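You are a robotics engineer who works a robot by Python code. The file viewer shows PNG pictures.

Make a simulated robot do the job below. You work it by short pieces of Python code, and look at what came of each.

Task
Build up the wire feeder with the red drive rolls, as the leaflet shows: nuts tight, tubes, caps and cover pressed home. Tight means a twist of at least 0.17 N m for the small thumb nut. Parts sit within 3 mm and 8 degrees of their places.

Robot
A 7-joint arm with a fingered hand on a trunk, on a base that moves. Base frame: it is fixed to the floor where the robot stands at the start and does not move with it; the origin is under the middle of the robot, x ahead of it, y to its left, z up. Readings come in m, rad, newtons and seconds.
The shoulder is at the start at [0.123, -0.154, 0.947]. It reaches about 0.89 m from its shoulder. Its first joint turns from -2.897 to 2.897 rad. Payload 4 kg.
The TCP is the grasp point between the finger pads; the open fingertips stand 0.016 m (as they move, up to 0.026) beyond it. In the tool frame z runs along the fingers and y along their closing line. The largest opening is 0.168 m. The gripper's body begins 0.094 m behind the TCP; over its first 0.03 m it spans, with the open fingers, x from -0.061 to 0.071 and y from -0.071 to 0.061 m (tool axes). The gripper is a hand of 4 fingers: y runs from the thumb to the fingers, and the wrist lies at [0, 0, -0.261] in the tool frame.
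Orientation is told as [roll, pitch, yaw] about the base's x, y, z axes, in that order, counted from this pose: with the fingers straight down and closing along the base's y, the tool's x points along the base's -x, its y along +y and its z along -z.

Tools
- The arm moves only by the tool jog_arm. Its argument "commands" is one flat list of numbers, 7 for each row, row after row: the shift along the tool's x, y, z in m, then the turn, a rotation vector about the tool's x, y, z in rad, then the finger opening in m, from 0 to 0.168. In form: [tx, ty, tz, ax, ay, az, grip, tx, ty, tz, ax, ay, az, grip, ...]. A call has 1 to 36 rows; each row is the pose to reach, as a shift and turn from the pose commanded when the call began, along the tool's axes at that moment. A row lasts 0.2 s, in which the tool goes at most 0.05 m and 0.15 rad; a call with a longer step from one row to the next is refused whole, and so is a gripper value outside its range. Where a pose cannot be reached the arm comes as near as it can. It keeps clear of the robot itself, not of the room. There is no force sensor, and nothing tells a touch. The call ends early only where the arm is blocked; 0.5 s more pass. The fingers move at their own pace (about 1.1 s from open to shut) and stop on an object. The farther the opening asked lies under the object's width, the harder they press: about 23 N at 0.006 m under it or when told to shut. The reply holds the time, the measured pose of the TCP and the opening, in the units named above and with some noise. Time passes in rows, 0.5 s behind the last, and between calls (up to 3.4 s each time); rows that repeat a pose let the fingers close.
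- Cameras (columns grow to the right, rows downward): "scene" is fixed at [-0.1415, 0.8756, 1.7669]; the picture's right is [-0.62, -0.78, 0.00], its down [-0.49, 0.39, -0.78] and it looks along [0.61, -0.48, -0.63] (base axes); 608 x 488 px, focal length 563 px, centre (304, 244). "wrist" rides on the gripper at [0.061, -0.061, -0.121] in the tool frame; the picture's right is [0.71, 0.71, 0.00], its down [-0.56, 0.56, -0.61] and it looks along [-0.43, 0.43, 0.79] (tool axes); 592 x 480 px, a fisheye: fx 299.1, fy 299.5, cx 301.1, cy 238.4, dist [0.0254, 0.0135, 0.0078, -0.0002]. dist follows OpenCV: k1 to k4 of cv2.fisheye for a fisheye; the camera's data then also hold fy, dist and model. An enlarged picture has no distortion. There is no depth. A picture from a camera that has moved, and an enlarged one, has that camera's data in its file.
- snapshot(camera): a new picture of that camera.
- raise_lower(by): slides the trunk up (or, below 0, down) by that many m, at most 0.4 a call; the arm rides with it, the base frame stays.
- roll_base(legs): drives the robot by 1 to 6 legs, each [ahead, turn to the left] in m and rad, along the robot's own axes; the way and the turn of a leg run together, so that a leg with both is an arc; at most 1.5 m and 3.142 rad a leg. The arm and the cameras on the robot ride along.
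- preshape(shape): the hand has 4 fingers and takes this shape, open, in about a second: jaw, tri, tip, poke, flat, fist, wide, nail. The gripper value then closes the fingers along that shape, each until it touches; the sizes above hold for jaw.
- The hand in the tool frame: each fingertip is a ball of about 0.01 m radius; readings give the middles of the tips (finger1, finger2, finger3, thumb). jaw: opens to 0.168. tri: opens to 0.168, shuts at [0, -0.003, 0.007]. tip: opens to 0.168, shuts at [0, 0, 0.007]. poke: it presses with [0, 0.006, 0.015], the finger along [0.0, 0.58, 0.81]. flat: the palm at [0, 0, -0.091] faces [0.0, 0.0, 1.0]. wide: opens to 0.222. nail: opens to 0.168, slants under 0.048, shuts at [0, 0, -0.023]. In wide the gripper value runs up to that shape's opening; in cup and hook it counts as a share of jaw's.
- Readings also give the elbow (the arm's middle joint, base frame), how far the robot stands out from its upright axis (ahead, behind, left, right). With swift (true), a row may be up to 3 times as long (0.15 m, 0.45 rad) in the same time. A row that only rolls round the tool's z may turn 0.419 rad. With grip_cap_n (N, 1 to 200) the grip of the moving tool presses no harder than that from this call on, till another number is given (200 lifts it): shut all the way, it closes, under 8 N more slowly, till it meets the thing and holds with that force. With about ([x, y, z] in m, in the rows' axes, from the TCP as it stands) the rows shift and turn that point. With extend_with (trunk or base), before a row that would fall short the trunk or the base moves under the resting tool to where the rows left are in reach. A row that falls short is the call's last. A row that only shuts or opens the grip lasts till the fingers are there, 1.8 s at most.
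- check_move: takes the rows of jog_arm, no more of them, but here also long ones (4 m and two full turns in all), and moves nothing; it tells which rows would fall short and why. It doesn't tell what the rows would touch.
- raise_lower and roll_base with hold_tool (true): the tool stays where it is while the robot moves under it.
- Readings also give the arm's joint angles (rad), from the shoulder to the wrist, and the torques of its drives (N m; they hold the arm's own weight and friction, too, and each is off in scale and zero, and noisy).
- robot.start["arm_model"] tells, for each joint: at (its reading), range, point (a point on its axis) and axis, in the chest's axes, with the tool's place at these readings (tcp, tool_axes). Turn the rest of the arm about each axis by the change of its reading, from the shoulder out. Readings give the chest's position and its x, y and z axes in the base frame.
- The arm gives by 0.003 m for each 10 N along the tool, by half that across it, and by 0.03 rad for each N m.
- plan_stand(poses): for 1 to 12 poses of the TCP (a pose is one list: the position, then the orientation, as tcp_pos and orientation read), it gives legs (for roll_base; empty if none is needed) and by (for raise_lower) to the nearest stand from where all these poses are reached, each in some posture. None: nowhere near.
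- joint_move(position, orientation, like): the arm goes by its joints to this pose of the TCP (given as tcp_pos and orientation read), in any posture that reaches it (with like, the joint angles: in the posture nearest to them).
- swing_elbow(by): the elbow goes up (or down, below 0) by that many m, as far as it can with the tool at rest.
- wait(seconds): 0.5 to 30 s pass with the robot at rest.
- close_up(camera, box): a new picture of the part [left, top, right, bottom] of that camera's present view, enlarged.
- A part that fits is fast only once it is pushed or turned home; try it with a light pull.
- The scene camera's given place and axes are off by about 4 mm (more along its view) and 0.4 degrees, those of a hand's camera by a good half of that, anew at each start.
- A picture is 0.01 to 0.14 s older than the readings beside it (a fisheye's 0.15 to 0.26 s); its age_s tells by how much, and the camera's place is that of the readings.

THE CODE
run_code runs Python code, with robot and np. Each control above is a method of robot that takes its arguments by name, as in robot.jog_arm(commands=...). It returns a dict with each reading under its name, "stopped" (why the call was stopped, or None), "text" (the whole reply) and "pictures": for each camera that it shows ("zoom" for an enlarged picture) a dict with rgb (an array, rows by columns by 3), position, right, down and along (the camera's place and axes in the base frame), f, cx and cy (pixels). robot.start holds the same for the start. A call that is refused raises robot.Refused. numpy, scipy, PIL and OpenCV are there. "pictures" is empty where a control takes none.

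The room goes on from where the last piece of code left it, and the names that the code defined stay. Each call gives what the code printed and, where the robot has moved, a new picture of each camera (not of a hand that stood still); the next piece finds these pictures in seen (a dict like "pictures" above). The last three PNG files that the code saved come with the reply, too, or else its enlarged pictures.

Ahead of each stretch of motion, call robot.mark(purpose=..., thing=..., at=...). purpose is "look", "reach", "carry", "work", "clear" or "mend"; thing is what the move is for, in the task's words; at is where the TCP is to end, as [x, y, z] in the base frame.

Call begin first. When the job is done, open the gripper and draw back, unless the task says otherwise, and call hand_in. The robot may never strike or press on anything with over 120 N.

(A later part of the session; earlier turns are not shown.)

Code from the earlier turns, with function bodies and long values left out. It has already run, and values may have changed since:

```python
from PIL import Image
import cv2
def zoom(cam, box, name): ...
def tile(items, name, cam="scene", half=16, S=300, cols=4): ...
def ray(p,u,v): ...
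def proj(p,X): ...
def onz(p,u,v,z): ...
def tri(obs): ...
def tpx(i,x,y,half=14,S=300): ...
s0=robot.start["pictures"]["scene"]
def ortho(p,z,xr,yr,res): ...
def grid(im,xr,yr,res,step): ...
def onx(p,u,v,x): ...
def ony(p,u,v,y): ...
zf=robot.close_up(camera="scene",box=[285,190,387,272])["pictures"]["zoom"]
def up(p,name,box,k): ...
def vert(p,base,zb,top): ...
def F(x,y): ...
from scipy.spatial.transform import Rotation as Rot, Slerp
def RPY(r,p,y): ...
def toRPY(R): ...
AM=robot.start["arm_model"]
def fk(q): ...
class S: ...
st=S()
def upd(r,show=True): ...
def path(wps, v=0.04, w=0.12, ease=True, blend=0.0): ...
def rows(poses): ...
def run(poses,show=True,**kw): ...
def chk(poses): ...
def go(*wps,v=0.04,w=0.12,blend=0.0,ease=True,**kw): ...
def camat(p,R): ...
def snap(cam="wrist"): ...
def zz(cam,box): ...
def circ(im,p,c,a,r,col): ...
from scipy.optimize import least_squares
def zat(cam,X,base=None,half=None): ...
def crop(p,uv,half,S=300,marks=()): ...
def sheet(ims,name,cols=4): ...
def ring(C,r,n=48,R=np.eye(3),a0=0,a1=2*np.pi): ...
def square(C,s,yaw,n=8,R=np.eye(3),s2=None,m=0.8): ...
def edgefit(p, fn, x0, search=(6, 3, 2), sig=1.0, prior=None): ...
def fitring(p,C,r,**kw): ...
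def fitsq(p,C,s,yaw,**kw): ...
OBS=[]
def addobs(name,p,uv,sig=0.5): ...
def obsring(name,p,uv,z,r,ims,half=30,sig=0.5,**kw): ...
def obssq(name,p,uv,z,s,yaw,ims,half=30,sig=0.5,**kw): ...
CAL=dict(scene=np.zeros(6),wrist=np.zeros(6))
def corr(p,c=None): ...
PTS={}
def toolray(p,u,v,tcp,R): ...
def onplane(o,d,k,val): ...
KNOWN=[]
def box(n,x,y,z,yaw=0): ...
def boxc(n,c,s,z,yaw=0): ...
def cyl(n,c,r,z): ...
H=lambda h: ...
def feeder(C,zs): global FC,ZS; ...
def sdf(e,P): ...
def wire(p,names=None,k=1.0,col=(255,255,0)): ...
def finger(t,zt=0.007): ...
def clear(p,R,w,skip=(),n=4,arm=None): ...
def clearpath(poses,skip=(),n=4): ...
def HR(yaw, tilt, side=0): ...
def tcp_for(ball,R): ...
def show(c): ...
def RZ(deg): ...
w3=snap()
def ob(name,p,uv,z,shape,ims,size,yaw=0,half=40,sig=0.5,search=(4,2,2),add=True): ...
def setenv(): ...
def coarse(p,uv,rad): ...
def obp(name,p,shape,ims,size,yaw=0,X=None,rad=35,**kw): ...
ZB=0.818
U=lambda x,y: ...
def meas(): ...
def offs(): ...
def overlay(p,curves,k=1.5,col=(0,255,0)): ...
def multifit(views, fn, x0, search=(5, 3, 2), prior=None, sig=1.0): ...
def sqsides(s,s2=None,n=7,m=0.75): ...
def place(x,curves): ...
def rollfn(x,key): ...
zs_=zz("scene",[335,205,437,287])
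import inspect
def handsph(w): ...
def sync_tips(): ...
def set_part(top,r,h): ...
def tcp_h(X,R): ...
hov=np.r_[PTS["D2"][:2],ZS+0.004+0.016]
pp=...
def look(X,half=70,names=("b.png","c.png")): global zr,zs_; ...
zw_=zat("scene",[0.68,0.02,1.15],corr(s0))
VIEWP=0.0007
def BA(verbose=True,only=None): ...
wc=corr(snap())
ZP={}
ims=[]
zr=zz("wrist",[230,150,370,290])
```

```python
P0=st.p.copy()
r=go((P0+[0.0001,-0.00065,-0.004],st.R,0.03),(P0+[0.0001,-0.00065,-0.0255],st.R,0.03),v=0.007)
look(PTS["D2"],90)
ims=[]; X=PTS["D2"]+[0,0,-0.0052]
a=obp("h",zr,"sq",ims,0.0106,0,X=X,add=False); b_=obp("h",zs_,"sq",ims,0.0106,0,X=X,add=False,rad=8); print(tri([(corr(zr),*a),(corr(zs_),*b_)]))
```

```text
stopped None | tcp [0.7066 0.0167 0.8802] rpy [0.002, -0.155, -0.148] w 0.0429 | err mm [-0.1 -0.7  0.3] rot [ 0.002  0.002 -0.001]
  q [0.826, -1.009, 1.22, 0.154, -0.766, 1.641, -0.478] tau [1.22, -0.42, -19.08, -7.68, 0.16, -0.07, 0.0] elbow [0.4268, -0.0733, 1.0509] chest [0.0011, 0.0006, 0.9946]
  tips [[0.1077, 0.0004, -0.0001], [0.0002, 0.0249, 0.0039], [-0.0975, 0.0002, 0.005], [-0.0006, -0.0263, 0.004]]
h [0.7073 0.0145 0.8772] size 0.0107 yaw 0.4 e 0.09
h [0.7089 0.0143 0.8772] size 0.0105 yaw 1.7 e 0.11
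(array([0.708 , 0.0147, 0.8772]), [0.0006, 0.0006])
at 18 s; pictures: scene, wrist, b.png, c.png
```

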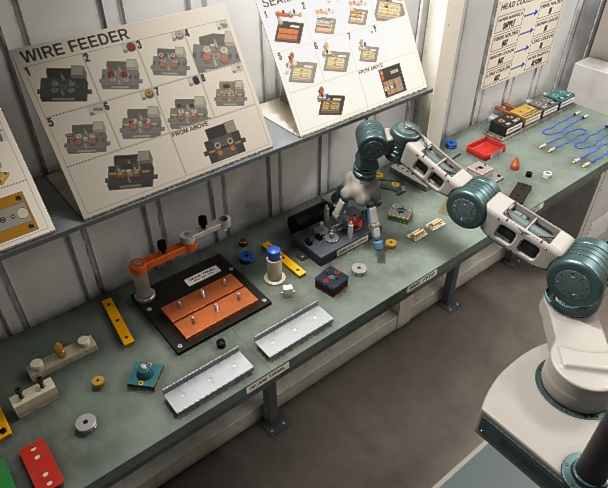

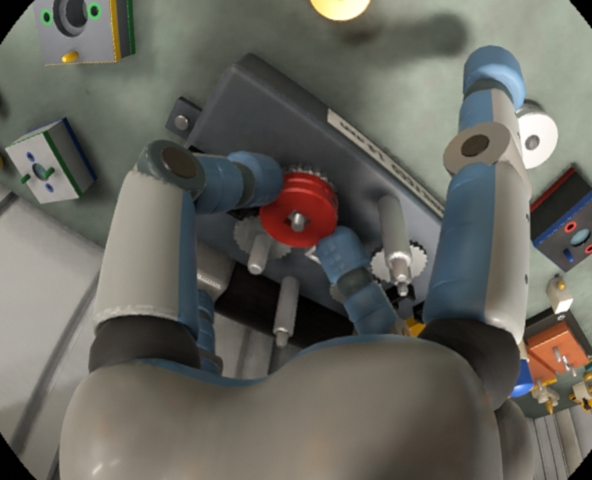

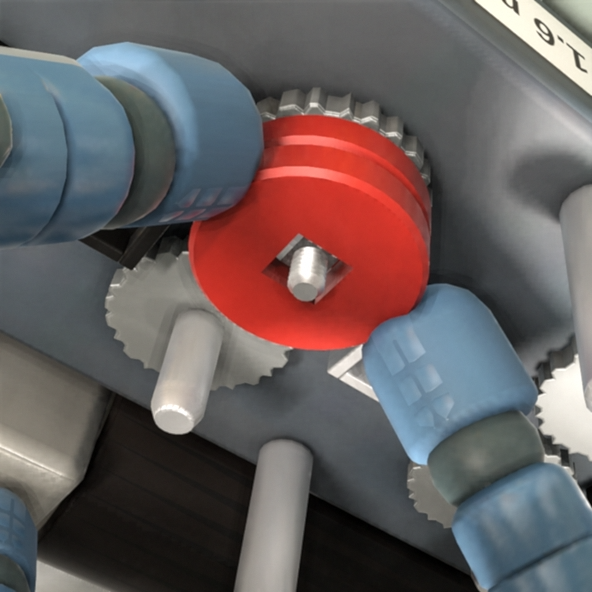

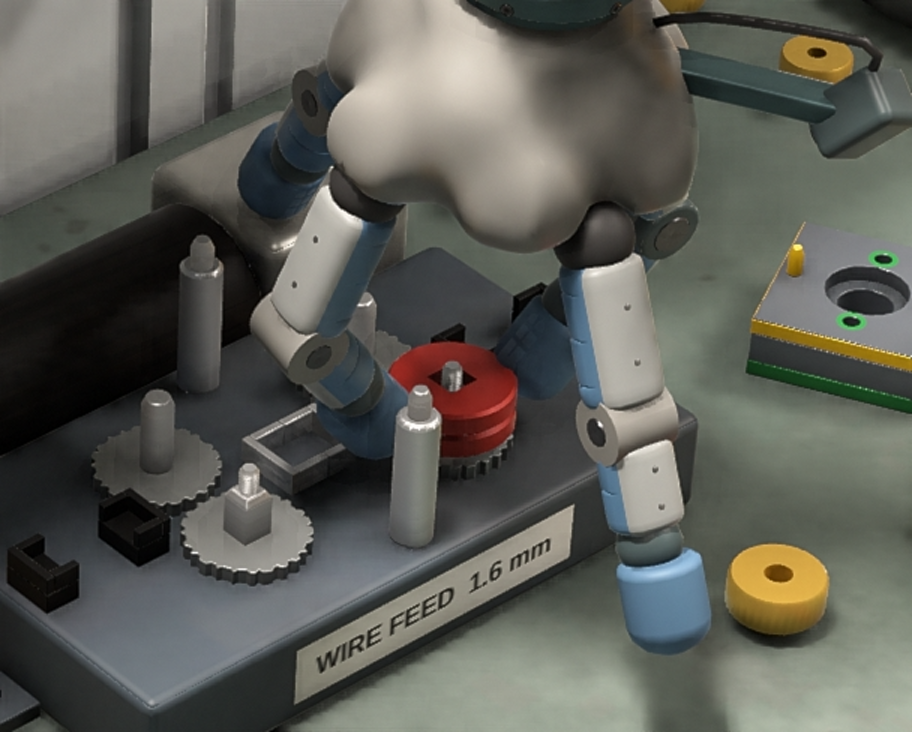

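```python
CAMR0=np.array([[0.70711,-0.5587,-0.4335],[0.70711,0.5587,0.4335],[0,-0.6131,0.7900]]); 
def toolcam(p):
    # picture with its camera given in the tool frame (free of the readings' noise)
    d=dict(p); Rc=CAMRm; d.update(position=CAMPm,right=Rc[:,0],down=Rc[:,1],along=Rc[:,2]); return corr(d,CAL["wrist"])
w_=snap(); p,R=meas(); print(R.T@(w_["position"]-p), R.T@np.stack([w_["right"],w_["down"],w_["along"]],1))
CAMPm=np.array([0.0607,-0.0607,-0.121]); CAMRm=CAMR0
def drawtips(pic,tips,r=0.01):
    c=toolcam(pic); im=pic["rgb"].copy()
    for X in tips:
        d=X-c["position"]; L=np.linalg.norm(d); circ(im,c,X-d*(r/L)**2,d,r*np.sqrt(1-(r/L)**2),(255,255,0))
        cv2.drawMarker(im,tuple(int(a) for a in proj(c,X)[0]),(255,255,0),0,8)
    return im
za=zz("wrist",[190,120,410,340])
Image.fromarray(np.hstack([drawtips(za,np.array(st.last["fingertips"])[[1,3]]),cv2.resize(drawtips(w3,np.array([[-0.0007,0.0397,0.0065],[0.0007,-0.0408,0.0059],[0.1237,0.0004,-0.013]]))[100:340,170:410],(592,592),interpolation=cv2.INTER_CUBIC)])).save("a.png")
```

```text
[ 0.0613 -0.0605 -0.1192] [[ 0.7089 -0.5572 -0.4324]
 [ 0.7053  0.5598  0.4351]
 [-0.0003 -0.6133  0.7898]]
at 18 s; pictures: a.png
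```

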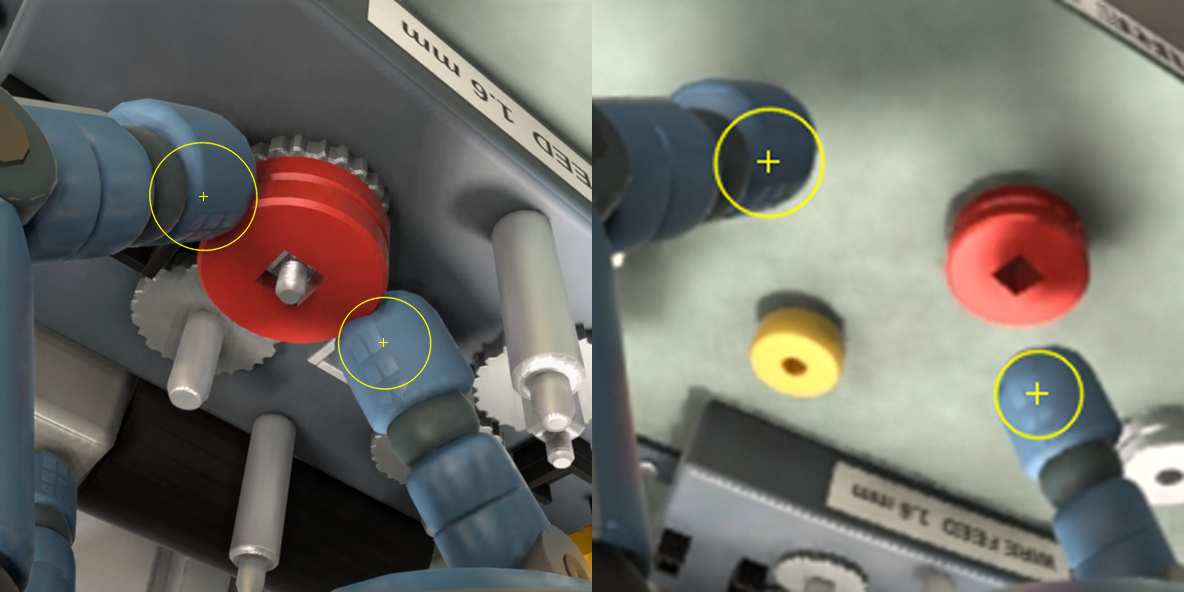

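```python
st.part=None
P1_=st.p+[0,0,-0.002]
robot.mark(purpose="clear",thing="red drive roll",at=[0.60,-0.05,0.96])
pp=[(P1_,st.R,0.03),(P1_,st.R,0.049),(P1_,st.R,0.049)]
r=run(pp)
st.held=0; sync_tips()
cyl("rollD2",PTS["D2"],0.02,(ZS-0.0245,ZS-0.0085))
Rr=HR(-10,9)
pp=path([(st.p+[-0.002,0,0.055],st.R,0.05,0.025),([0.60,-0.05,0.96],Rr,0.056)],blend=0.6)
print(show(clearpath(pp,n=6)))
if st.last["width"]>0.046: r=run(pp)
look(PTS["D2"],60)
```

```text
stopped None | tcp [0.7052 0.0169 0.879 ] rpy [0.002, -0.157, -0.148] w 0.0472 | err mm [-1.5 -0.5  1.1] rot [ 0.002 -0.    -0.001]
  q [0.827, -1.012, 1.227, 0.145, -0.77, 1.641, -0.475] tau [0.39, -0.16, -19.0, -6.65, 0.2, 0.03, -0.03] elbow [0.4268, -0.0732, 1.0474] chest [0.0009, 0.0006, 0.9946]
  tips [[0.1077, 0.0004, -0.0001], [-0.0007, 0.0283, 0.0053], [-0.0975, 0.0002, 0.005], [-0.0005, -0.0284, 0.0036]]
gearbox/idle3 1.4 rollD2/thumb 2.2 motor/idle3 4.3 socket/f2 5.7 clipi2/thumb 9.7 postF/f2 11.7
stopped None | tcp [ 0.5992 -0.0502  0.9611] rpy [-0.001, -0.162, -0.177] w 0.0566 | err mm [-0.8 -0.2  1.1] rot [-0.002 -0.005 -0.003]
  q [1.325, -1.45, 0.878, 0.503, -0.939, 1.632, -0.333] tau [0.09, 0.01, -17.61, -6.67, 0.26, -0.11, -0.07] elbow [0.3237, -0.1313, 1.1332] chest [0.0012, 0.0006, 0.9945]
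  tips [[0.1246, -0.0002, -0.0117], [-0.0005, 0.037, 0.0068], [-0.1242, -0.0002, -0.0133], [-0.0002, -0.0369, 0.0057]]
at 21 s; pictures: scene, wrist, b.png, c.png
```

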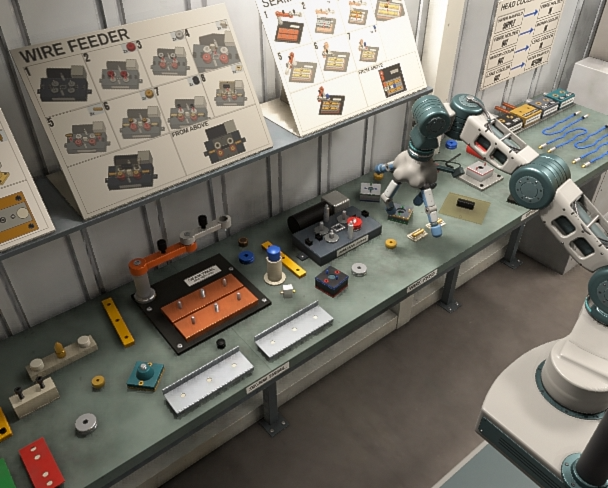

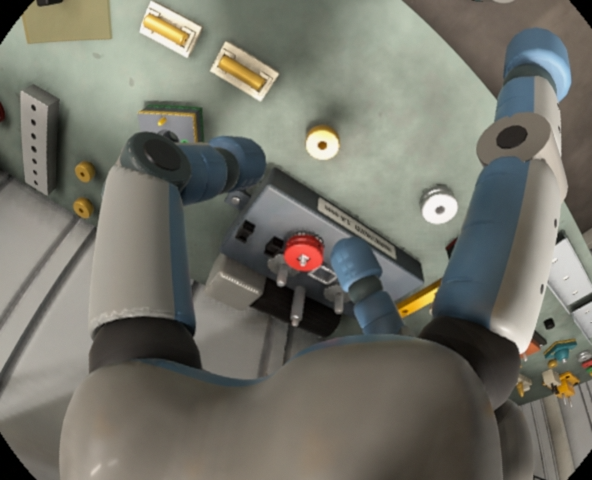

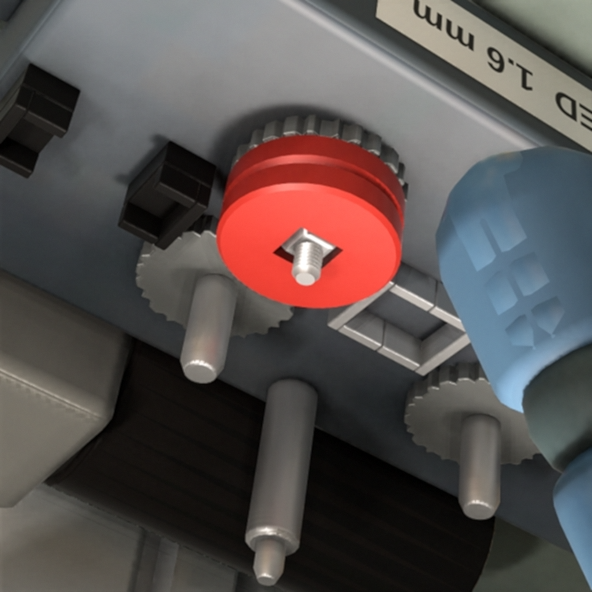

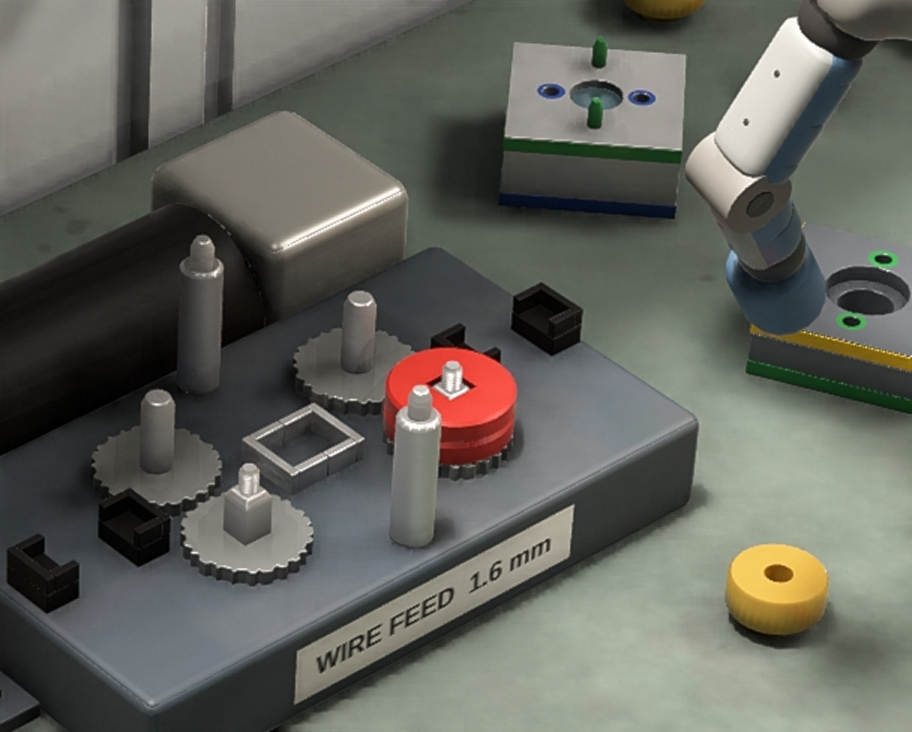

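```python
wc=corr(snap()); ims=[]; ZP={}
for n in ("P2","P1","D2","PB"):
    ZP[n]=zat("wrist",PTS[n],wc); 
    try: obp(n,ZP[n],"ring",ims,0.0033 if n in("P1","P2") else 0.0018,rad=20,sig=0.8,add=False)
    except Exception as e: print(e)
for n,sz in (("nutC",0.0031),("nutB",0.0042),("nutA",0.0042),("grey1",0.0053)):
    ZP[n]=zat("wrist",PTS[n],wc); obp(n,ZP[n],"ring",ims,sz,rad=20)
sheet(ims,"a.png",4)
ztu=zz("wrist",[125,0,290,120]); Image.fromarray(ztu["rgb"]).save("b.png")
robot.mark(purpose="reach",thing="red drive roll",at=[0.60,-0.35,0.96])
r=robot.roll_base(legs=[[0.21,0],[0,1.571]],hold_tool=True); upd(r); print(r["text"])
```

```text
P2 [0.7456 0.0145 0.8842] size 0.0037 yaw 0.0 e 0.18
P1 [0.7451 0.0939 0.8842] size 0.0037 yaw 0.0 e 0.24
D2 [0.7055 0.0145 0.8824] size 0.002 yaw 0.0 e 0.05
PB [0.7725 0.0542 0.9081] size 0.0021 yaw 0.0 e 0.12
nutC [ 0.8037 -0.2467  0.837 ] size 0.0032 yaw 0.0 e 0.06
nutB [ 0.8738 -0.2443  0.8367] size 0.0042 yaw 0.0 e 0.08
nutA [ 0.614  -0.0354  0.836 ] size 0.0043 yaw 0.0 e 0.04
grey1 [0.5924 0.0994 0.8349] size 0.0053 yaw 0.0 e 0.06
stopped None | tcp [ 0.5997 -0.0476  0.9614] rpy [-0.001, -0.16, -0.174] w 0.0564 | err mm [-0.3  2.4  1.4] rot [-0.001 -0.003  0.   ]
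  q [2.124, -2.183, 0.822, 0.586, -1.379, 1.611, 0.042] tau [0.75, -0.63, -15.99, -6.42, 0.14, 0.02, -0.01] elbow [0.3456, -0.1286, 1.1486] chest [0.1583, -0.0002, 0.9944]
  tips [[0.1246, -0.0002, -0.0117], [-0.0003, 0.0373, 0.0073], [-0.1242, -0.0002, -0.0133], [-0.0002, -0.0369, 0.0057]]
clock: 24.6
tcp_pos: [0.5997, -0.0476, 0.9614]
orientation: [-0.001, -0.16, -0.174]
width: 0.0564
shape: tip
fingertips: [[0.1246, -0.0002, -0.0117], [-0.0003, 0.0373, 0.0073], [-0.1242, -0.0002, -0.0133], [-0.0002, -0.0369, 0.0057]]
joint angles: [2.124, -2.183, 0.822, 0.586, -1.379, 1.611, 0.042]
joint torques: [0.75, -0.63, -15.99, -6.42, 0.14, 0.02, -0.01]
elbow: [0.3456, -0.1286, 1.1486]
trunk travel left (down, up): [-0.479, 0.111]
robot x, y, heading: [0.1618, -0.0001, 0.006]
stands out: [0.575, 0.255, 0.267, 0.267]
chest position: [0.1583, -0.0002, 0.9944]
chest axes: [[1.0, 0.0032, 0.0002], [-0.0032, 1.0, 0.0], [-0.0002, 0.0, 1.0]]
cut short: leg 1
at 25 s; pictures: scene, wrist, a.png, b.png
```

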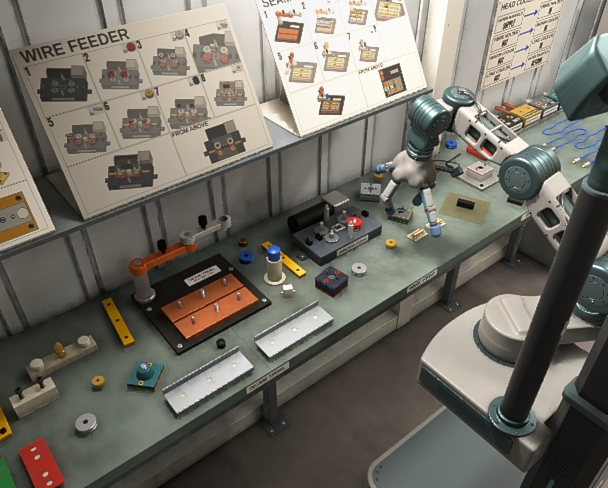

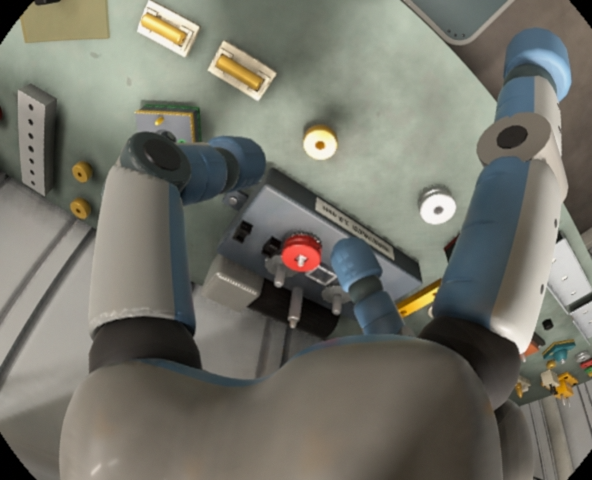

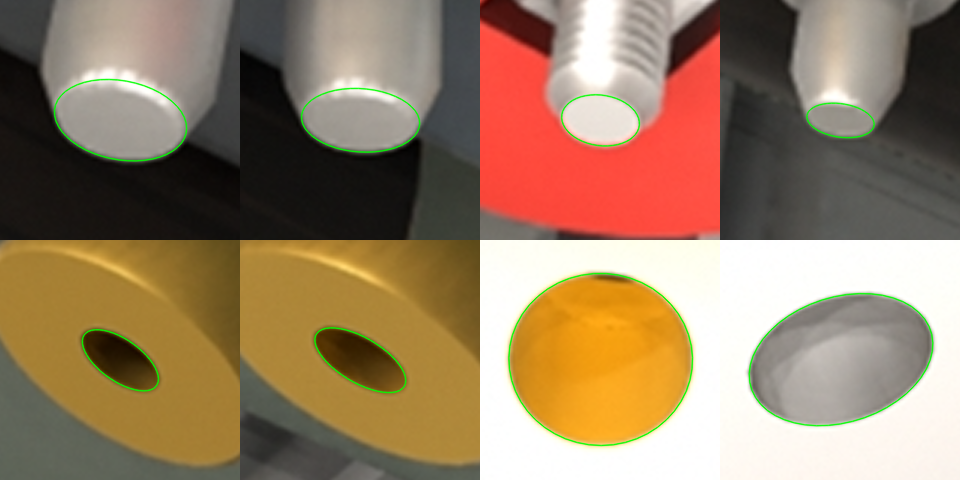

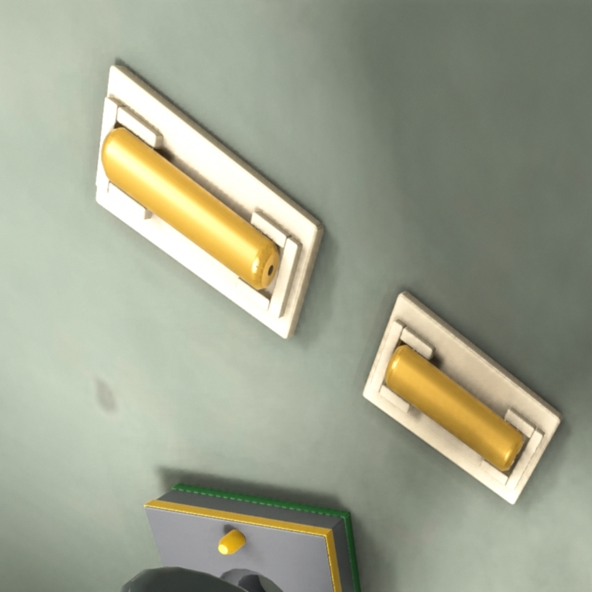

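```python
def resync():
    st.p,st.R=meas()
resync(); sync_tips()
for n in ("P2","P1","D2","PB"): obp(n,ZP[n],"ring",[],0.0036 if n in("P1","P2") else 0.002,rad=20,sig=0.8)
BA(only=["red2","nutC","D1","D2","P1","P2","grey1","shelfB"]); setenv()
box("gearbox",(FC[0]+0.06,FC[0]+0.12),(FC[1]-0.105,FC[1]-0.04),(ZB,0.880)); box("motor",(FC[0]+0.065,FC[0]+0.115),(FC[1]-0.045,FC[1]+0.09),(ZB,0.879))
zr2=zat("scene",[0.79,-0.45,0.83],corr(s0)); Image.fromarray(wire(zr2,k=1.5)).save("a.png")
IO=[(0.124,-0.013)]*2; IC=[(0.0975,0.005)]*2
res=[]
for tilt in (-11,-9,-7,7,9,11):
  for side in (-5,-2.5,0,2.5,5):
    for yaw in np.arange(-180,180,2.5):
        R=HR(yaw,tilt,side); b=np.r_[PTS["red2"][:2],ZB+0.013]
        st.idle=IO; c1=clear(tcp_for(b,R),R,0.05,skip=["red2","bench"],n=1)[0]
        if c1[0]<3: continue
        st.idle=IC; c3=clear(tcp_for(b,R),R,0.04,skip=["red2","bench"],n=1)[0]
        for k in range(4):
            R2=RZ(12.5+90*k)@R
            if R2[0,2]<0.05: continue
            b2=np.r_[PTS["D1"][:2],ZS-0.0245+0.013+0.005]
            c2=min(clear(tcp_for(b2,R2),R2,0.045,skip=["gD1","gD2"],n=1)[0],clear(tcp_for(b2+[0,0,0.026],R2),R2,0.04,n=1)[0])
            res.append((min(c1[0],c2[0]),tilt,side,yaw,(yaw+12.5+90*k+180)%360-180,c1,c3,c2))
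st.idle=IO
res.sort(key=lambda x:-x[0])
for x in res[:25]: print(np.array(x[:5]),show(x[5:]))
```

```text
P2 [0.7456 0.0145 0.8842] size 0.0037 yaw 0.0 e 0.19
P1 [0.7451 0.0938 0.8842] size 0.0038 yaw 0.0 e 0.26
D2 [0.7055 0.0145 0.8824] size 0.002 yaw 0.0 e 0.05
PB [0.7725 0.0542 0.9081] size 0.0021 yaw 0.0 e 0.12
scene [ 0.0015  0.0007 -0.0021  0.0027  0.006   0.0001] [0.0027 0.0027 0.0033 0.002  0.0019 0.0023]
wrist [-0.0014 -0.      0.0021 -0.002   0.0056 -0.0011] [0.0007 0.0011 0.0011 0.0017 0.0019 0.0022]
views mm [[0.5, 0.2, -0.3], [-0.0, -0.9, 0.7], [-0.0, -0.2, 0.0], [-0.1, -0.5, 0.0], [-0.4, 1.1, 0.2], [-0.2, 0.2, -0.1], [0.2, 0.0, -0.4]]
D1 [0.708  0.0951 0.8819] sd [0.8 0.8 1.5] res [0.0, 0.6, 0.6, 0.1]
D2 [0.7083 0.0151 0.8822] sd [0.8 0.8 1.6] res [0.1, 2.0, 0.8, 1.3, 0.5]
P1 [0.749  0.0953 0.8837] sd [0.9 0.9 1.6] res [0.1, 1.3, 0.1]
P2 [0.7492 0.0154 0.8838] sd [0.9 0.8 1.6] res [0.5, 0.9, 1.2, 1.0, 0.7, 0.6]
grey1 [0.5949 0.1004 0.8347] sd [0.7 0.7 1.5] res [0.2, 0.1, 0.5, 0.1, 0.1, 0.1, 0.1]
nutC [ 0.8062 -0.2476  0.8371] sd [1.4 1.3 1.9] res [0.4, 0.2, 0.2]
red2 [ 0.8043 -0.421   0.8356] sd [1.6 1.6 2.1] res [0.1, 0.1]
shelfB [ 0.7253 -0.2546  1.1574] sd [2.3 1.3 1.6] res [0.2, 0.0]
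[   7.8  -11.     5.   -67.5 -145. ] pillar/palm 7.8 gbar/idle1 -1.4 socket/f2 7.8
[   7.4  -11.     5.   -70.  -147.5] pillar/palm 9.0 gbar/idle1 -1.4 motor/idle1 7.4
[   6.9  -11.     5.   -72.5 -150. ] optbase/thumb 9.1 gbar/idle1 -1.4 motor/idle1 6.9
[   5.8  -11.     2.5  -75.  -152.5] pillar/palm 5.8 allen2/idle3 -2.5 socket/f2 6.4
[   5.8   -9.     5.   -67.5 -145. ] pillar/idle3 9.5 gbar/idle1 -4.8 motor/idle1 5.8
[   5.2  -11.     5.   -75.  -152.5] allen2/idle3 5.2 allen2/idle3 -2.9 motor/idle1 6.6
[   4.7  -11.     2.5  -72.5 -150. ] pillar/palm 4.7 gbar/idle1 -1.4 socket/f2 6.4
[   4.2  -11.     5.   -65.  -142.5] pillar/idle3 4.2 gbar/idle1 -1.4 socket/f2 7.8
[   4.2   -9.     2.5  -67.5 -145. ] pillar/palm 4.2 gbar/idle1 -4.8 motor/idle1 5.7
[   4.2   -9.     5.   -65.  -142.5] pillar/idle3 4.2 gbar/idle1 -4.8 socket/f2 7.8
[   4.2   -7.     5.   -65.  -142.5] pillar/idle3 4.2 gbar/idle1 -8.1 motor/idle1 5.9
[   4.1   -9.     2.5  -70.  -147.5] pillar/palm 5.1 gbar/idle1 -4.8 motor/idle1 4.1
[   4.1   -9.     5.   -70.  -147.5] optbase/thumb 9.5 gbar/idle1 -4.8 motor/idle1 4.1
[   3.5  -11.     2.5  -70.  -147.5] pillar/palm 3.5 gbar/idle1 -1.4 socket/f2 6.4
[   3.5   -9.     2.5  -72.5 -150. ] pillar/palm 6.0 gbar/idle1 -4.8 motor/idle1 3.5
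[   3.5   -9.     5.   -72.5 -150. ] optbase/thumb 9.1 gbar/idle1 -4.8 motor/idle1 3.5
[   3.3   -9.     2.5  -75.  -152.5] pillar/palm 7.0 gbar/idle1 -4.8 motor/idle1 3.3
[   3.3   -9.     5.   -75.  -152.5] allen2/idle3 6.6 gbar/idle1 -4.8 motor/idle1 3.3
[   3.    -9.     2.5  -65.  -142.5] pillar/idle3 3.0 gbar/idle1 -4.8 socket/f2 6.4
[   3.    -7.     2.5  -65.  -142.5] pillar/idle3 3.0 gbar/idle1 -8.1 shelf/wrist 3.0
[   3.    -7.     5.   -67.5 -145. ] pillar/idle3 9.5 gbar/idle1 -8.1 motor/idle1 3.0
[   2.9   -7.     2.5  -67.5 -145. ] pillar/palm 6.1 gbar/idle1 -8.1 motor/idle1 2.9
[   0.9   -7.     2.5  -70.  -147.5] pillar/palm 6.8 gbar/idle1 -8.1 motor/idle1 0.9
[   0.9   -7.     5.   -70.  -147.5] optbase/thumb 9.5 gbar/idle1 -8.1 motor/idle1 0.9
[   0.1   -7.     2.5  -72.5 -150. ] pillar/palm 7.6 gbar/idle1 -8.1 motor/idle1 0.1
at 25 s; pictures: a.png
```

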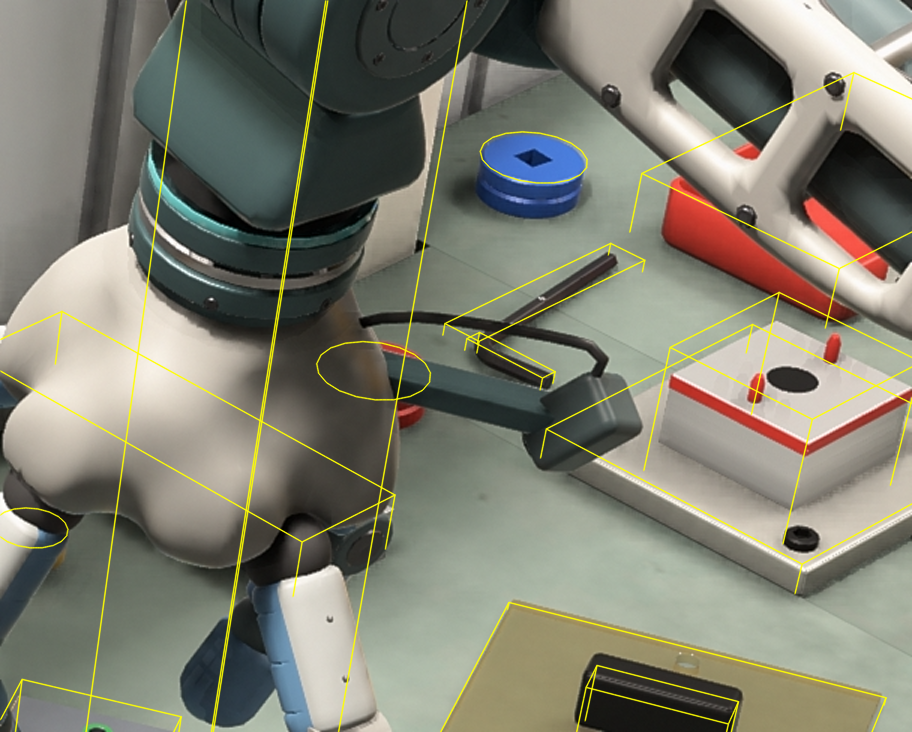

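```python
Rw=HR(-50,-4,2); Pw=np.array([0.635,-0.27,0.95])
robot.mark(purpose="reach",thing="red drive roll",at=[0.804,-0.421,0.837])
pp=path([(Pw,Rw,0.058)],v=0.045,w=0.14)
print(show(clearpath(pp)))
if chk(pp):
    r=run(pp)
    r=robot.roll_base(legs=[[0.08,1.574],[-0.37,0]],hold_tool=True); upd(r); print(r["text"])
```

```text
shelf/j7 48.9 leaf0/wrist 50.3 leaf1/wrist 66.7 yg/f2 85.8
7 rows: every row is in reach
fingertips at the last pose, as now bent (base frame): [[0.557, -0.176, 0.971], [0.665, -0.245, 0.944], [0.716, -0.366, 0.954], [0.608, -0.294, 0.943]]
stopped None | tcp [ 0.6353 -0.2694  0.9514] rpy [0.036, 0.071, -0.868] w 0.058 | err mm [0.3 0.6 1.4] rot [ 0.002 -0.     0.005]
  q [1.538, -1.108, 0.564, 1.101, -0.923, 1.494, -0.206] tau [0.51, -0.08, -14.38, -6.7, 0.04, 0.1, 0.01] elbow [0.381, -0.2367, 1.2001] chest [0.158, -0.0003, 0.9972]
  tips [[0.1246, -0.0002, -0.0117], [-0.0003, 0.0373, 0.0073], [-0.1242, -0.0002, -0.0133], [-0.0003, -0.0381, 0.0073]]
stopped None | tcp [ 0.632  -0.2733  0.9514] rpy [0.036, 0.075, -0.881] w 0.058 | err mm [-3.  -3.3  1.4] rot [ 0.005  0.002 -0.008]
  q [2.157, -0.969, 0.564, 1.101, -0.99, 1.503, -0.262] tau [0.5, -0.12, -14.42, -6.47, -0.13, 0.06, -0.06] elbow [0.3888, -0.213, 1.2023] chest [0.1885, 0.0093, 0.9973]
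  tips [[0.1246, -0.0002, -0.0117], [-0.0003, 0.0373, 0.0073], [-0.1242, -0.0002, -0.0133], [-0.0003, -0.0381, 0.0073]]
clock: 32.5
tcp_pos: [0.632, -0.2733, 0.9514]
orientation: [0.036, 0.075, -0.881]
width: 0.058
shape: tip
fingertips: [[0.1246, -0.0002, -0.0117], [-0.0003, 0.0373, 0.0073], [-0.1242, -0.0002, -0.0133], [-0.0003, -0.0381, 0.0073]]
joint angles: [2.157, -0.969, 0.564, 1.101, -0.99, 1.503, -0.262]
joint torques: [0.5, -0.12, -14.42, -6.47, -0.13, 0.06, -0.06]
elbow: [0.3888, -0.213, 1.2023]
trunk travel left (down, up): [-0.481, 0.109]
robot x, y, heading: [0.1879, 0.0126, 0.632]
stands out: [0.275, 0.261, 0.267, 0.629]
chest position: [0.1885, 0.0093, 0.9973]
chest axes: [[0.8083, 0.5888, 0.0], [-0.5888, 0.8083, 0.0002], [0.0001, -0.0002, 1.0]]
cut short: leg 1
at 32 s; pictures: scene, wrist
```

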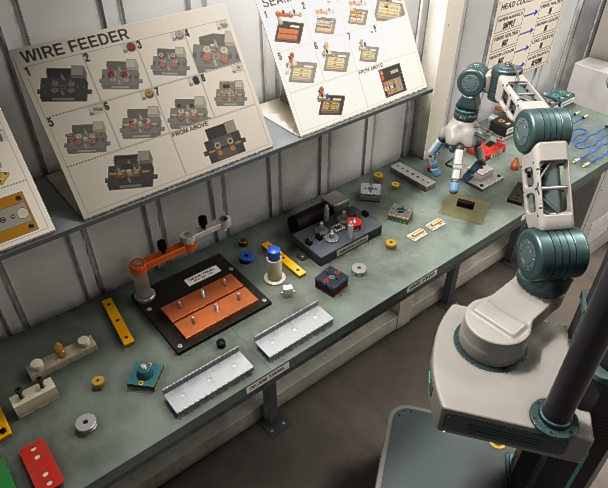

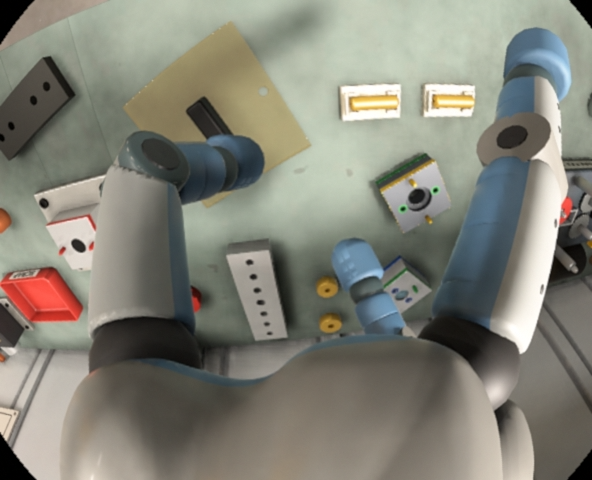

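```python
resync()
def chestT(r=None):
    r=r or st.last; return np.array(r["chest position"]),np.array(r["chest axes"]).T
RNG=np.array(AM["range"])
def ik(p,R,q0,j1=None,T=None):
    c,Rc=T or chestT(); pl=Rc.T@(p-c); Rl=Rc.T@R
    def f(q):
        a,b,_,_=fk(q); r=np.r_[(a-pl)*10,Rot.from_matrix(b@Rl.T).as_rotvec()]
        return np.r_[r,(q[0]-j1)] if j1 is not None else np.r_[r,1e-3*(q-q0)]
    lo=RNG[:,0].copy();hi=RNG[:,1].copy(); hi[0]=2.13
    so=least_squares(f,np.clip(q0,lo+1e-3,hi-1e-3),bounds=(lo,hi)); return so.x,float(np.linalg.norm(so.fun[:6]))
def world(q,T=None):
    c,Rc=T or chestT(); a,b,pts,axs=fk(q); return c+Rc@a,Rc@b,pts@Rc.T+c
def baseT(x,y,h,z=0.997): return np.array([x,y,z]),RZ(h)
q=np.array(st.last["joint angles"])
for j1 in (0.5,0.7,0.9,1.1):
    qq,e=ik(st.p,st.R,q+np.array([j1-q[0],q[0]-j1,0,0,0,0,0]),j1); print(j1,qq,round(e,4))
    tr=[world(q+(qq-q)*s) for s in np.linspace(0,1,9)]
    print("   dev",max(np.linalg.norm(t[0]-st.p) for t in tr).round(3),show(sorted(sum([clear(t[0],t[1],0.058,arm=t[2],n=1) for t in tr],[]))[:2]))
Rg=HR(-70,-9.5,2.5); Tg=tcp_for(np.r_[PTS["red2"][:2],ZB+0.012],Rg)
Rp=RZ(12.5-90)@Rg; Tp=tcp_for(np.r_[PTS["D1"][:2],0.905],Rp)
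for y in (-0.25,-0.3,-0.35,-0.4):
    T=baseT(0.21,y,90)
    for j1 in (1.4,1.7,2.0):
        a,e=ik(Tg,Rg,np.array([j1,0,1.2,0.3,-0.3,1.6,0]),j1,T); b,e2=ik(Tp,Rp,np.array([j1-0.6,-0.3,1.0,0.5,-0.3,1.6,2]),j1-0.6,T)
        print(y,np.round(a,2),round(e,3),np.round(b,2),round(e2,3))
```

```text
0.5 [ 0.5     1.1743  0.4436  1.28   -0.3093  1.4942 -1.4256] 0.0
   dev 0.077 shelf/j7 36.1 shelf/j7 37.9
0.7 [ 0.7     0.9174  0.3192  1.4602 -0.211   1.4377 -1.4681] 0.0
   dev 0.064 shelf/j7 41.6 shelf/j7 42.8
0.9 [ 0.8901  0.824   0.5382  1.1631 -1.4661  1.5533 -0.3085] 0.0507
   dev 0.046 shelf/j7 48.2 shelf/j7 48.6
1.1 [ 1.0908  0.5518  0.5007  1.2287 -1.4661  1.549  -0.2382] 0.0817
   dev 0.034 shelf/j7 50.0 shelf/j7 50.6
-0.25 [ 1.4   0.7   1.29  0.19  0.65  1.8  -1.52] 0.0 [0.8  0.33 0.22 1.75 0.04 1.01 1.41] 0.0
-0.25 [ 1.7   0.51  0.95  0.85 -0.8   1.39 -0.19] 0.005 [ 1.11  0.07  0.78  0.88 -1.47  1.6   2.86] 0.271
-0.25 [ 2.    0.09  0.84  1.04 -0.58  1.31 -0.3 ] 0.0 [ 1.45 -0.41  0.82  0.79 -1.47  1.62  3.  ] 0.223
-0.3 [ 1.4   0.56  1.19  0.39  1.15  1.74 -1.89] 0.0 [0.8  0.2  0.31 1.63 0.09 1.04 1.5 ] 0.0
-0.3 [ 1.7   0.38  0.76  1.19 -0.48  1.26 -0.41] 0.0 [ 1.12 -0.05  0.85  0.73 -1.47  1.62  2.98] 0.197
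-0.3 [ 2.   -0.02  0.73  1.23 -0.46  1.22 -0.33] 0.0 [ 1.4  -0.65  0.38  1.52  0.18  1.09  1.66] 0.0
-0.35 [ 1.4   0.68  0.76  1.18 -0.48  1.26 -0.4 ] 0.0 [0.8  0.1  0.42 1.47 0.13 1.09 1.56] 0.0
-0.35 [ 1.69  0.38  1.07  0.66 -1.47  1.43  0.6 ] 0.051 [ 1.11 -0.13  0.93  0.58 -1.43  1.61  3.  ] 0.12
-0.35 [ 2.   -0.13  0.67  1.34 -0.41  1.17 -0.27] 0.0 [ 1.42 -0.56  0.99  0.47 -1.3   1.63  3.  ] 0.072
-0.4 [ 1.4   0.58  0.67  1.33 -0.41  1.19 -0.37] 0.0 [ 0.8  -0.    0.55  1.26  0.2   1.17  1.59] 0.0
-0.4 [ 1.7   0.17  0.61  1.44 -0.38  1.13 -0.31] 0.0 [ 1.1  -0.22  1.03  0.4  -1.32  1.63  3.  ] 0.034
-0.4 [ 2.   -0.24  0.63  1.41 -0.39  1.12 -0.19] 0.0 [ 1.4  -0.63  1.09  0.28 -1.08  1.66  2.88] 0.0
at 32 s; pictures: none, as the robot has not moved
```

```python
qq,e=ik(st.p,st.R,np.array([0.7,0.9174,0.3192,1.4602,-0.211,1.4377,-1.4681]),0.7)
r=robot.joint_move(position=[float(x) for x in st.p],orientation=[float(x) for x in toRPY(st.R)],like=[float(x) for x in qq]); upd(r)
if r["joint angles"][0]<1.0:
    h=np.arctan2(r["chest axes"][0][1],r["chest axes"][0][0])
    r=robot.roll_base(legs=[[0,float(np.pi/2-h)],[-0.36,0]],hold_tool=True); upd(r); print(r["text"])
```

```text
stopped None | tcp [ 0.6316 -0.2725  0.9523] rpy [0.039, 0.073, -0.884] w 0.0582 | err mm [-0.4  0.8  0.9] rot [ 0.    -0.004 -0.003]
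  q [0.728, 0.888, 0.307, 1.477, -0.223, 1.431, -1.454] tau [0.24, -0.69, -11.49, -7.52, 0.07, 0.25, -0.05] elbow [0.4658, -0.0665, 1.2385] chest [0.1884, 0.0094, 0.9975]
  tips [[0.1246, -0.0002, -0.0117], [-0.0003, 0.0373, 0.0073], [-0.1242, -0.0002, -0.0133], [-0.0003, -0.0381, 0.0073]]
stopped None | tcp [ 0.6322 -0.2796  0.9509] rpy [0.039, 0.075, -0.878] w 0.0582 | err mm [ 0.2 -6.3 -0.5] rot [ 0.002 -0.002  0.003]
  q [0.866, 1.079, 0.098, 1.754, -0.293, 1.33, -0.796] tau [0.41, -0.14, -9.31, -7.05, 0.02, 0.09, -0.06] elbow [0.3654, -0.2141, 1.2543] chest [0.1821, -0.3568, 0.9972]
  tips [[0.1246, -0.0002, -0.0117], [-0.0003, 0.0373, 0.0073], [-0.1242, -0.0002, -0.0133], [-0.0003, -0.0381, 0.0073]]
clock: 51.3
tcp_pos: [0.6322, -0.2796, 0.9509]
orientation: [0.039, 0.075, -0.878]
width: 0.0582
shape: tip
fingertips: [[0.1246, -0.0002, -0.0117], [-0.0003, 0.0373, 0.0073], [-0.1242, -0.0002, -0.0133], [-0.0003, -0.0381, 0.0073]]
joint angles: [0.866, 1.079, 0.098, 1.754, -0.293, 1.33, -0.796]
joint torques: [0.41, -0.14, -9.31, -7.05, 0.02, 0.09, -0.06]
elbow: [0.3654, -0.2141, 1.2543]
trunk travel left (down, up): [-0.481, 0.109]
robot x, y, heading: [0.182, -0.3588, 1.551]
stands out: [0.263, 0.263, 0.267, 0.545]
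chest position: [0.1821, -0.3568, 0.9972]
chest axes: [[0.0175, 0.9998, -0.0001], [-0.9998, 0.0175, 0.0001], [0.0001, 0.0001, 1.0]]
at 51 s; pictures: scene, wrist
```

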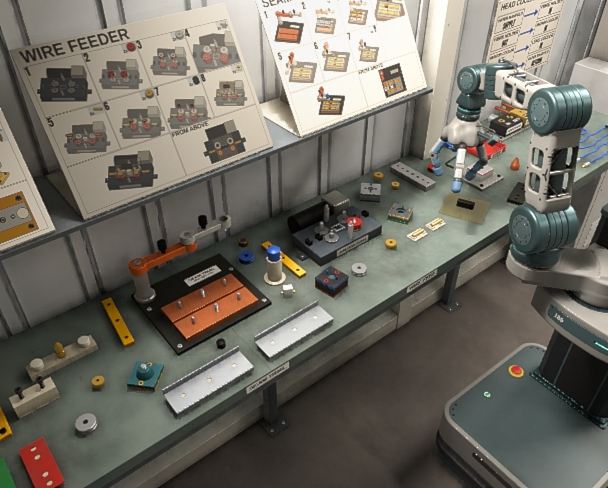

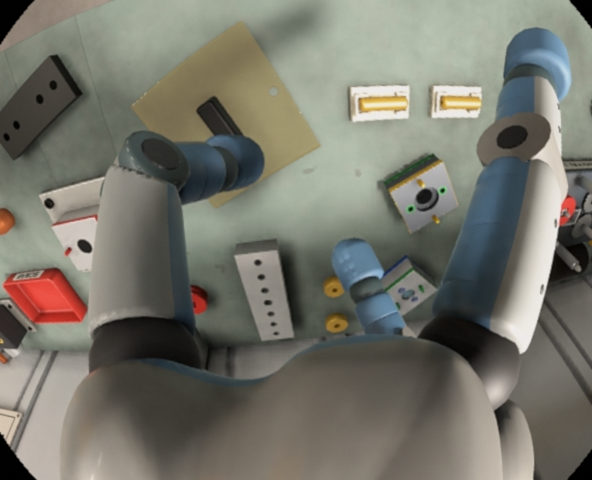

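```python
resync()
wc=corr(snap()); ims=[]
for n,sz in (("nutC",0.0031),("nutB",0.0042)):
    ZP[n]=zat("wrist",PTS[n],wc); obp(n,ZP[n],"ring",ims,sz,rad=35,add=False); print("   was",PTS[n])
zcov=zz("wrist",[120,10,330,220]); Image.fromarray(zcov["rgb"]).save("b.png")
zgb=zz("wrist",[215,230,335,350]); Image.fromarray(wire(zgb,["gbar","red2","nutB","nutC"],1.3)).save("c.png")
sheet(ims,"a.png",2)
Rg=HR(-70,-9.5,2.5); Tg=tcp_for(np.r_[PTS["red2"][:2],ZB+0.012],Rg)
pp=path([([0.70,-0.405,0.925],Rg,0.056),(Tg+[-0.008,0,0.065],Rg,0.056),(Tg+[0,0,0.035],Rg,0.056,0.02)],blend=0.7)
print(show(clearpath(pp,n=6))); chk(pp)
```

```text
nutC [ 0.8073 -0.2476  0.8371] size 0.0033 yaw 0.0 e 0.05
   was [ 0.8062 -0.2476  0.8371]
nutB [ 0.8781 -0.2455  0.8368] size 0.0043 yaw 0.0 e 0.04
   was [ 0.8771 -0.2456  0.8368]
pillar/palm 4.7 red2/thumb 21.6 blue2/idle3 30.1 optbase/thumb 30.5 wall/f2 31.2 bench/thumb 34.9
9 rows: would fall short: row 7 (row 7: the arm can't take that pose from this posture; short by 0.008 m and 0.0 rad; another posture of the arm reaches the last pose; with extend_with the robot looks for a place from which the rows are in reach)
fingertips at the last pose, as now bent (base frame): [[0.763, -0.31, 0.904], [0.84, -0.409, 0.867], [0.846, -0.54, 0.864], [0.768, -0.434, 0.863]]
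at 51 s; pictures: scene, wrist, b.png, c.png, a.png
```

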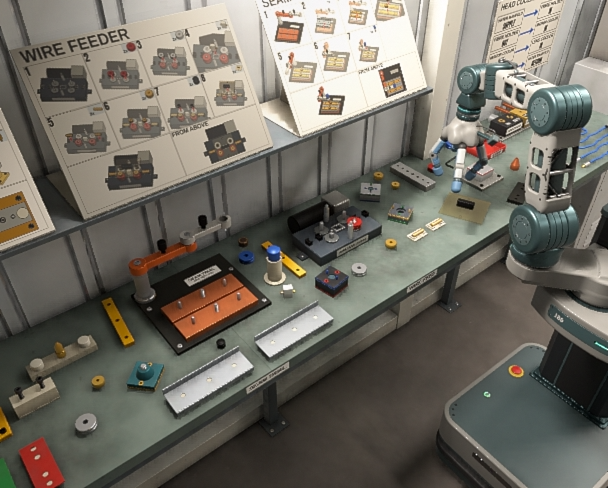

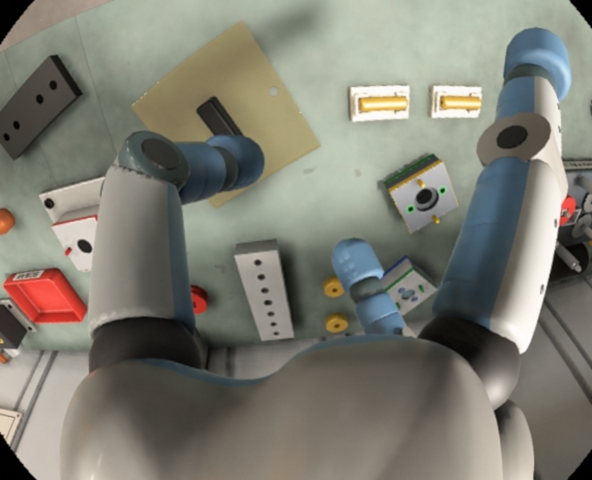

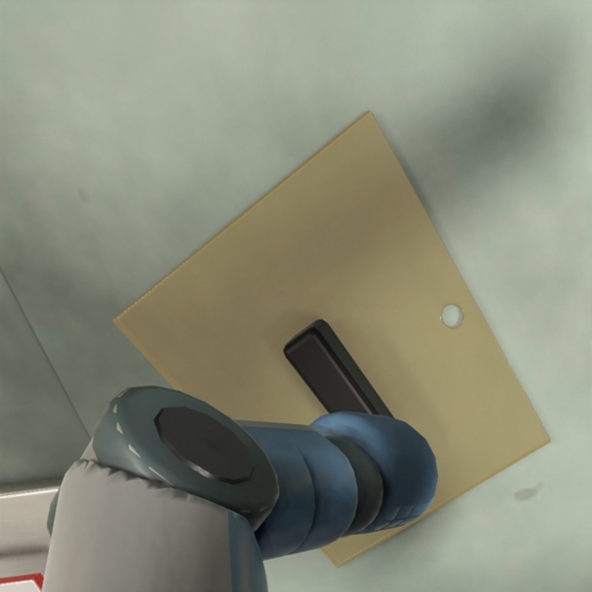

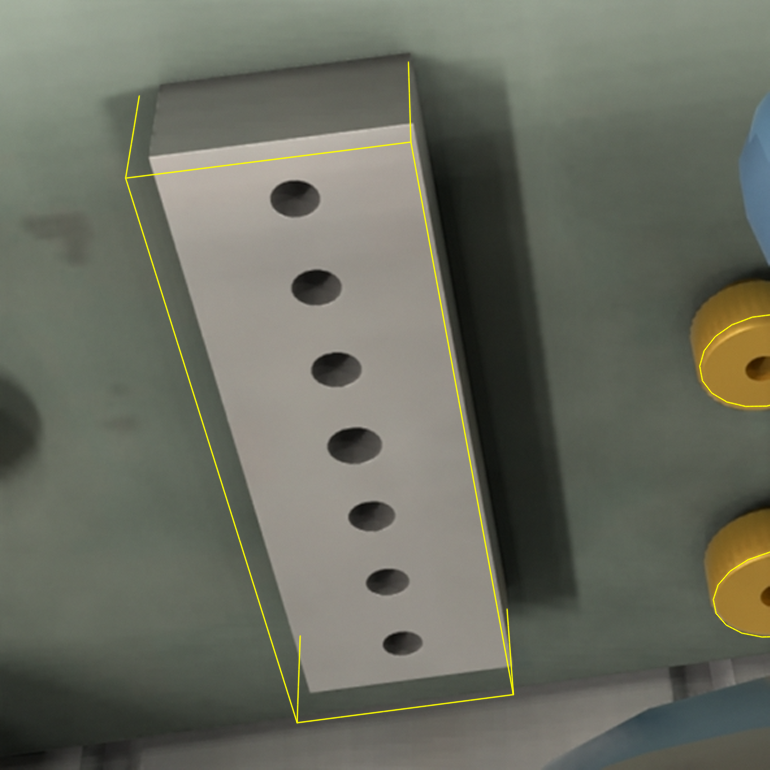

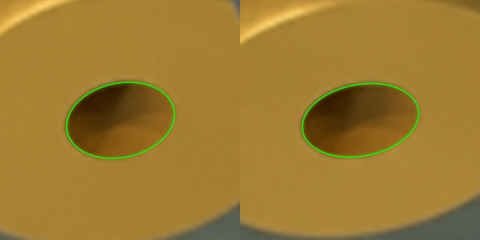

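```python
box("gbar",(0.735,0.89),(-0.348,-0.305),H(0.021))
for wps,v in [([([0.70,-0.405,0.925],Rg,0.056),(Tg+[-0.008,0,0.065],Rg,0.056),(Tg+[0,0,0.035],Rg,0.056,0.02)],0.025),
            ([([0.70,-0.40,0.91],Rg,0.056),(Tg+[-0.02,0,0.045],Rg,0.056),(Tg+[0,0,0.025],Rg,0.056,0.015)],0.03),
            ([([0.70,-0.40,0.91],Rg,0.056),(Tg+[-0.02,0,0.045],Rg,0.056),(Tg+[0,0,0.025],Rg,0.056,0.015),(Tg,Rg,0.056,0.015)],0.015)]:
    pp=path(wps,v=v,blend=0.7); print(show(clearpath(pp,n=6))); chk(pp)
```

```text
pillar/palm 4.7 red2/thumb 21.6 blue2/idle3 30.1 optbase/thumb 30.5 wall/f2 31.2 bench/thumb 34.9
13 rows: would fall short: row 11 (row 11: the arm can't take that pose from this posture; short by 0.011 m and 0.0 rad; another posture of the arm reaches the last pose; with extend_with the robot looks for a place from which the rows are in reach)
fingertips at the last pose, as now bent (base frame): [[0.763, -0.31, 0.904], [0.84, -0.409, 0.867], [0.846, -0.54, 0.864], [0.768, -0.434, 0.863]]
pillar/palm 4.7 red2/thumb 13.9 optbase/thumb 23.4 opt/thumb 23.5 blue2/idle3 24.0 bench/thumb 24.9
11 rows: every row is in reach
fingertips at the last pose, as now bent (base frame): [[0.763, -0.31, 0.894], [0.84, -0.409, 0.857], [0.846, -0.54, 0.854], [0.768, -0.434, 0.853]]
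bench/thumb -0.1 pillar/palm 4.7 red2/thumb 7.1 optbase/thumb 8.2 opt/thumb 14.6 allen2/idle3 16.2
21 rows: every row is in reach
fingertips at the last pose, as now bent (base frame): [[0.763, -0.31, 0.869], [0.84, -0.409, 0.832], [0.846, -0.54, 0.829], [0.768, -0.434, 0.828]]
at 51 s; pictures: scene, wrist
```

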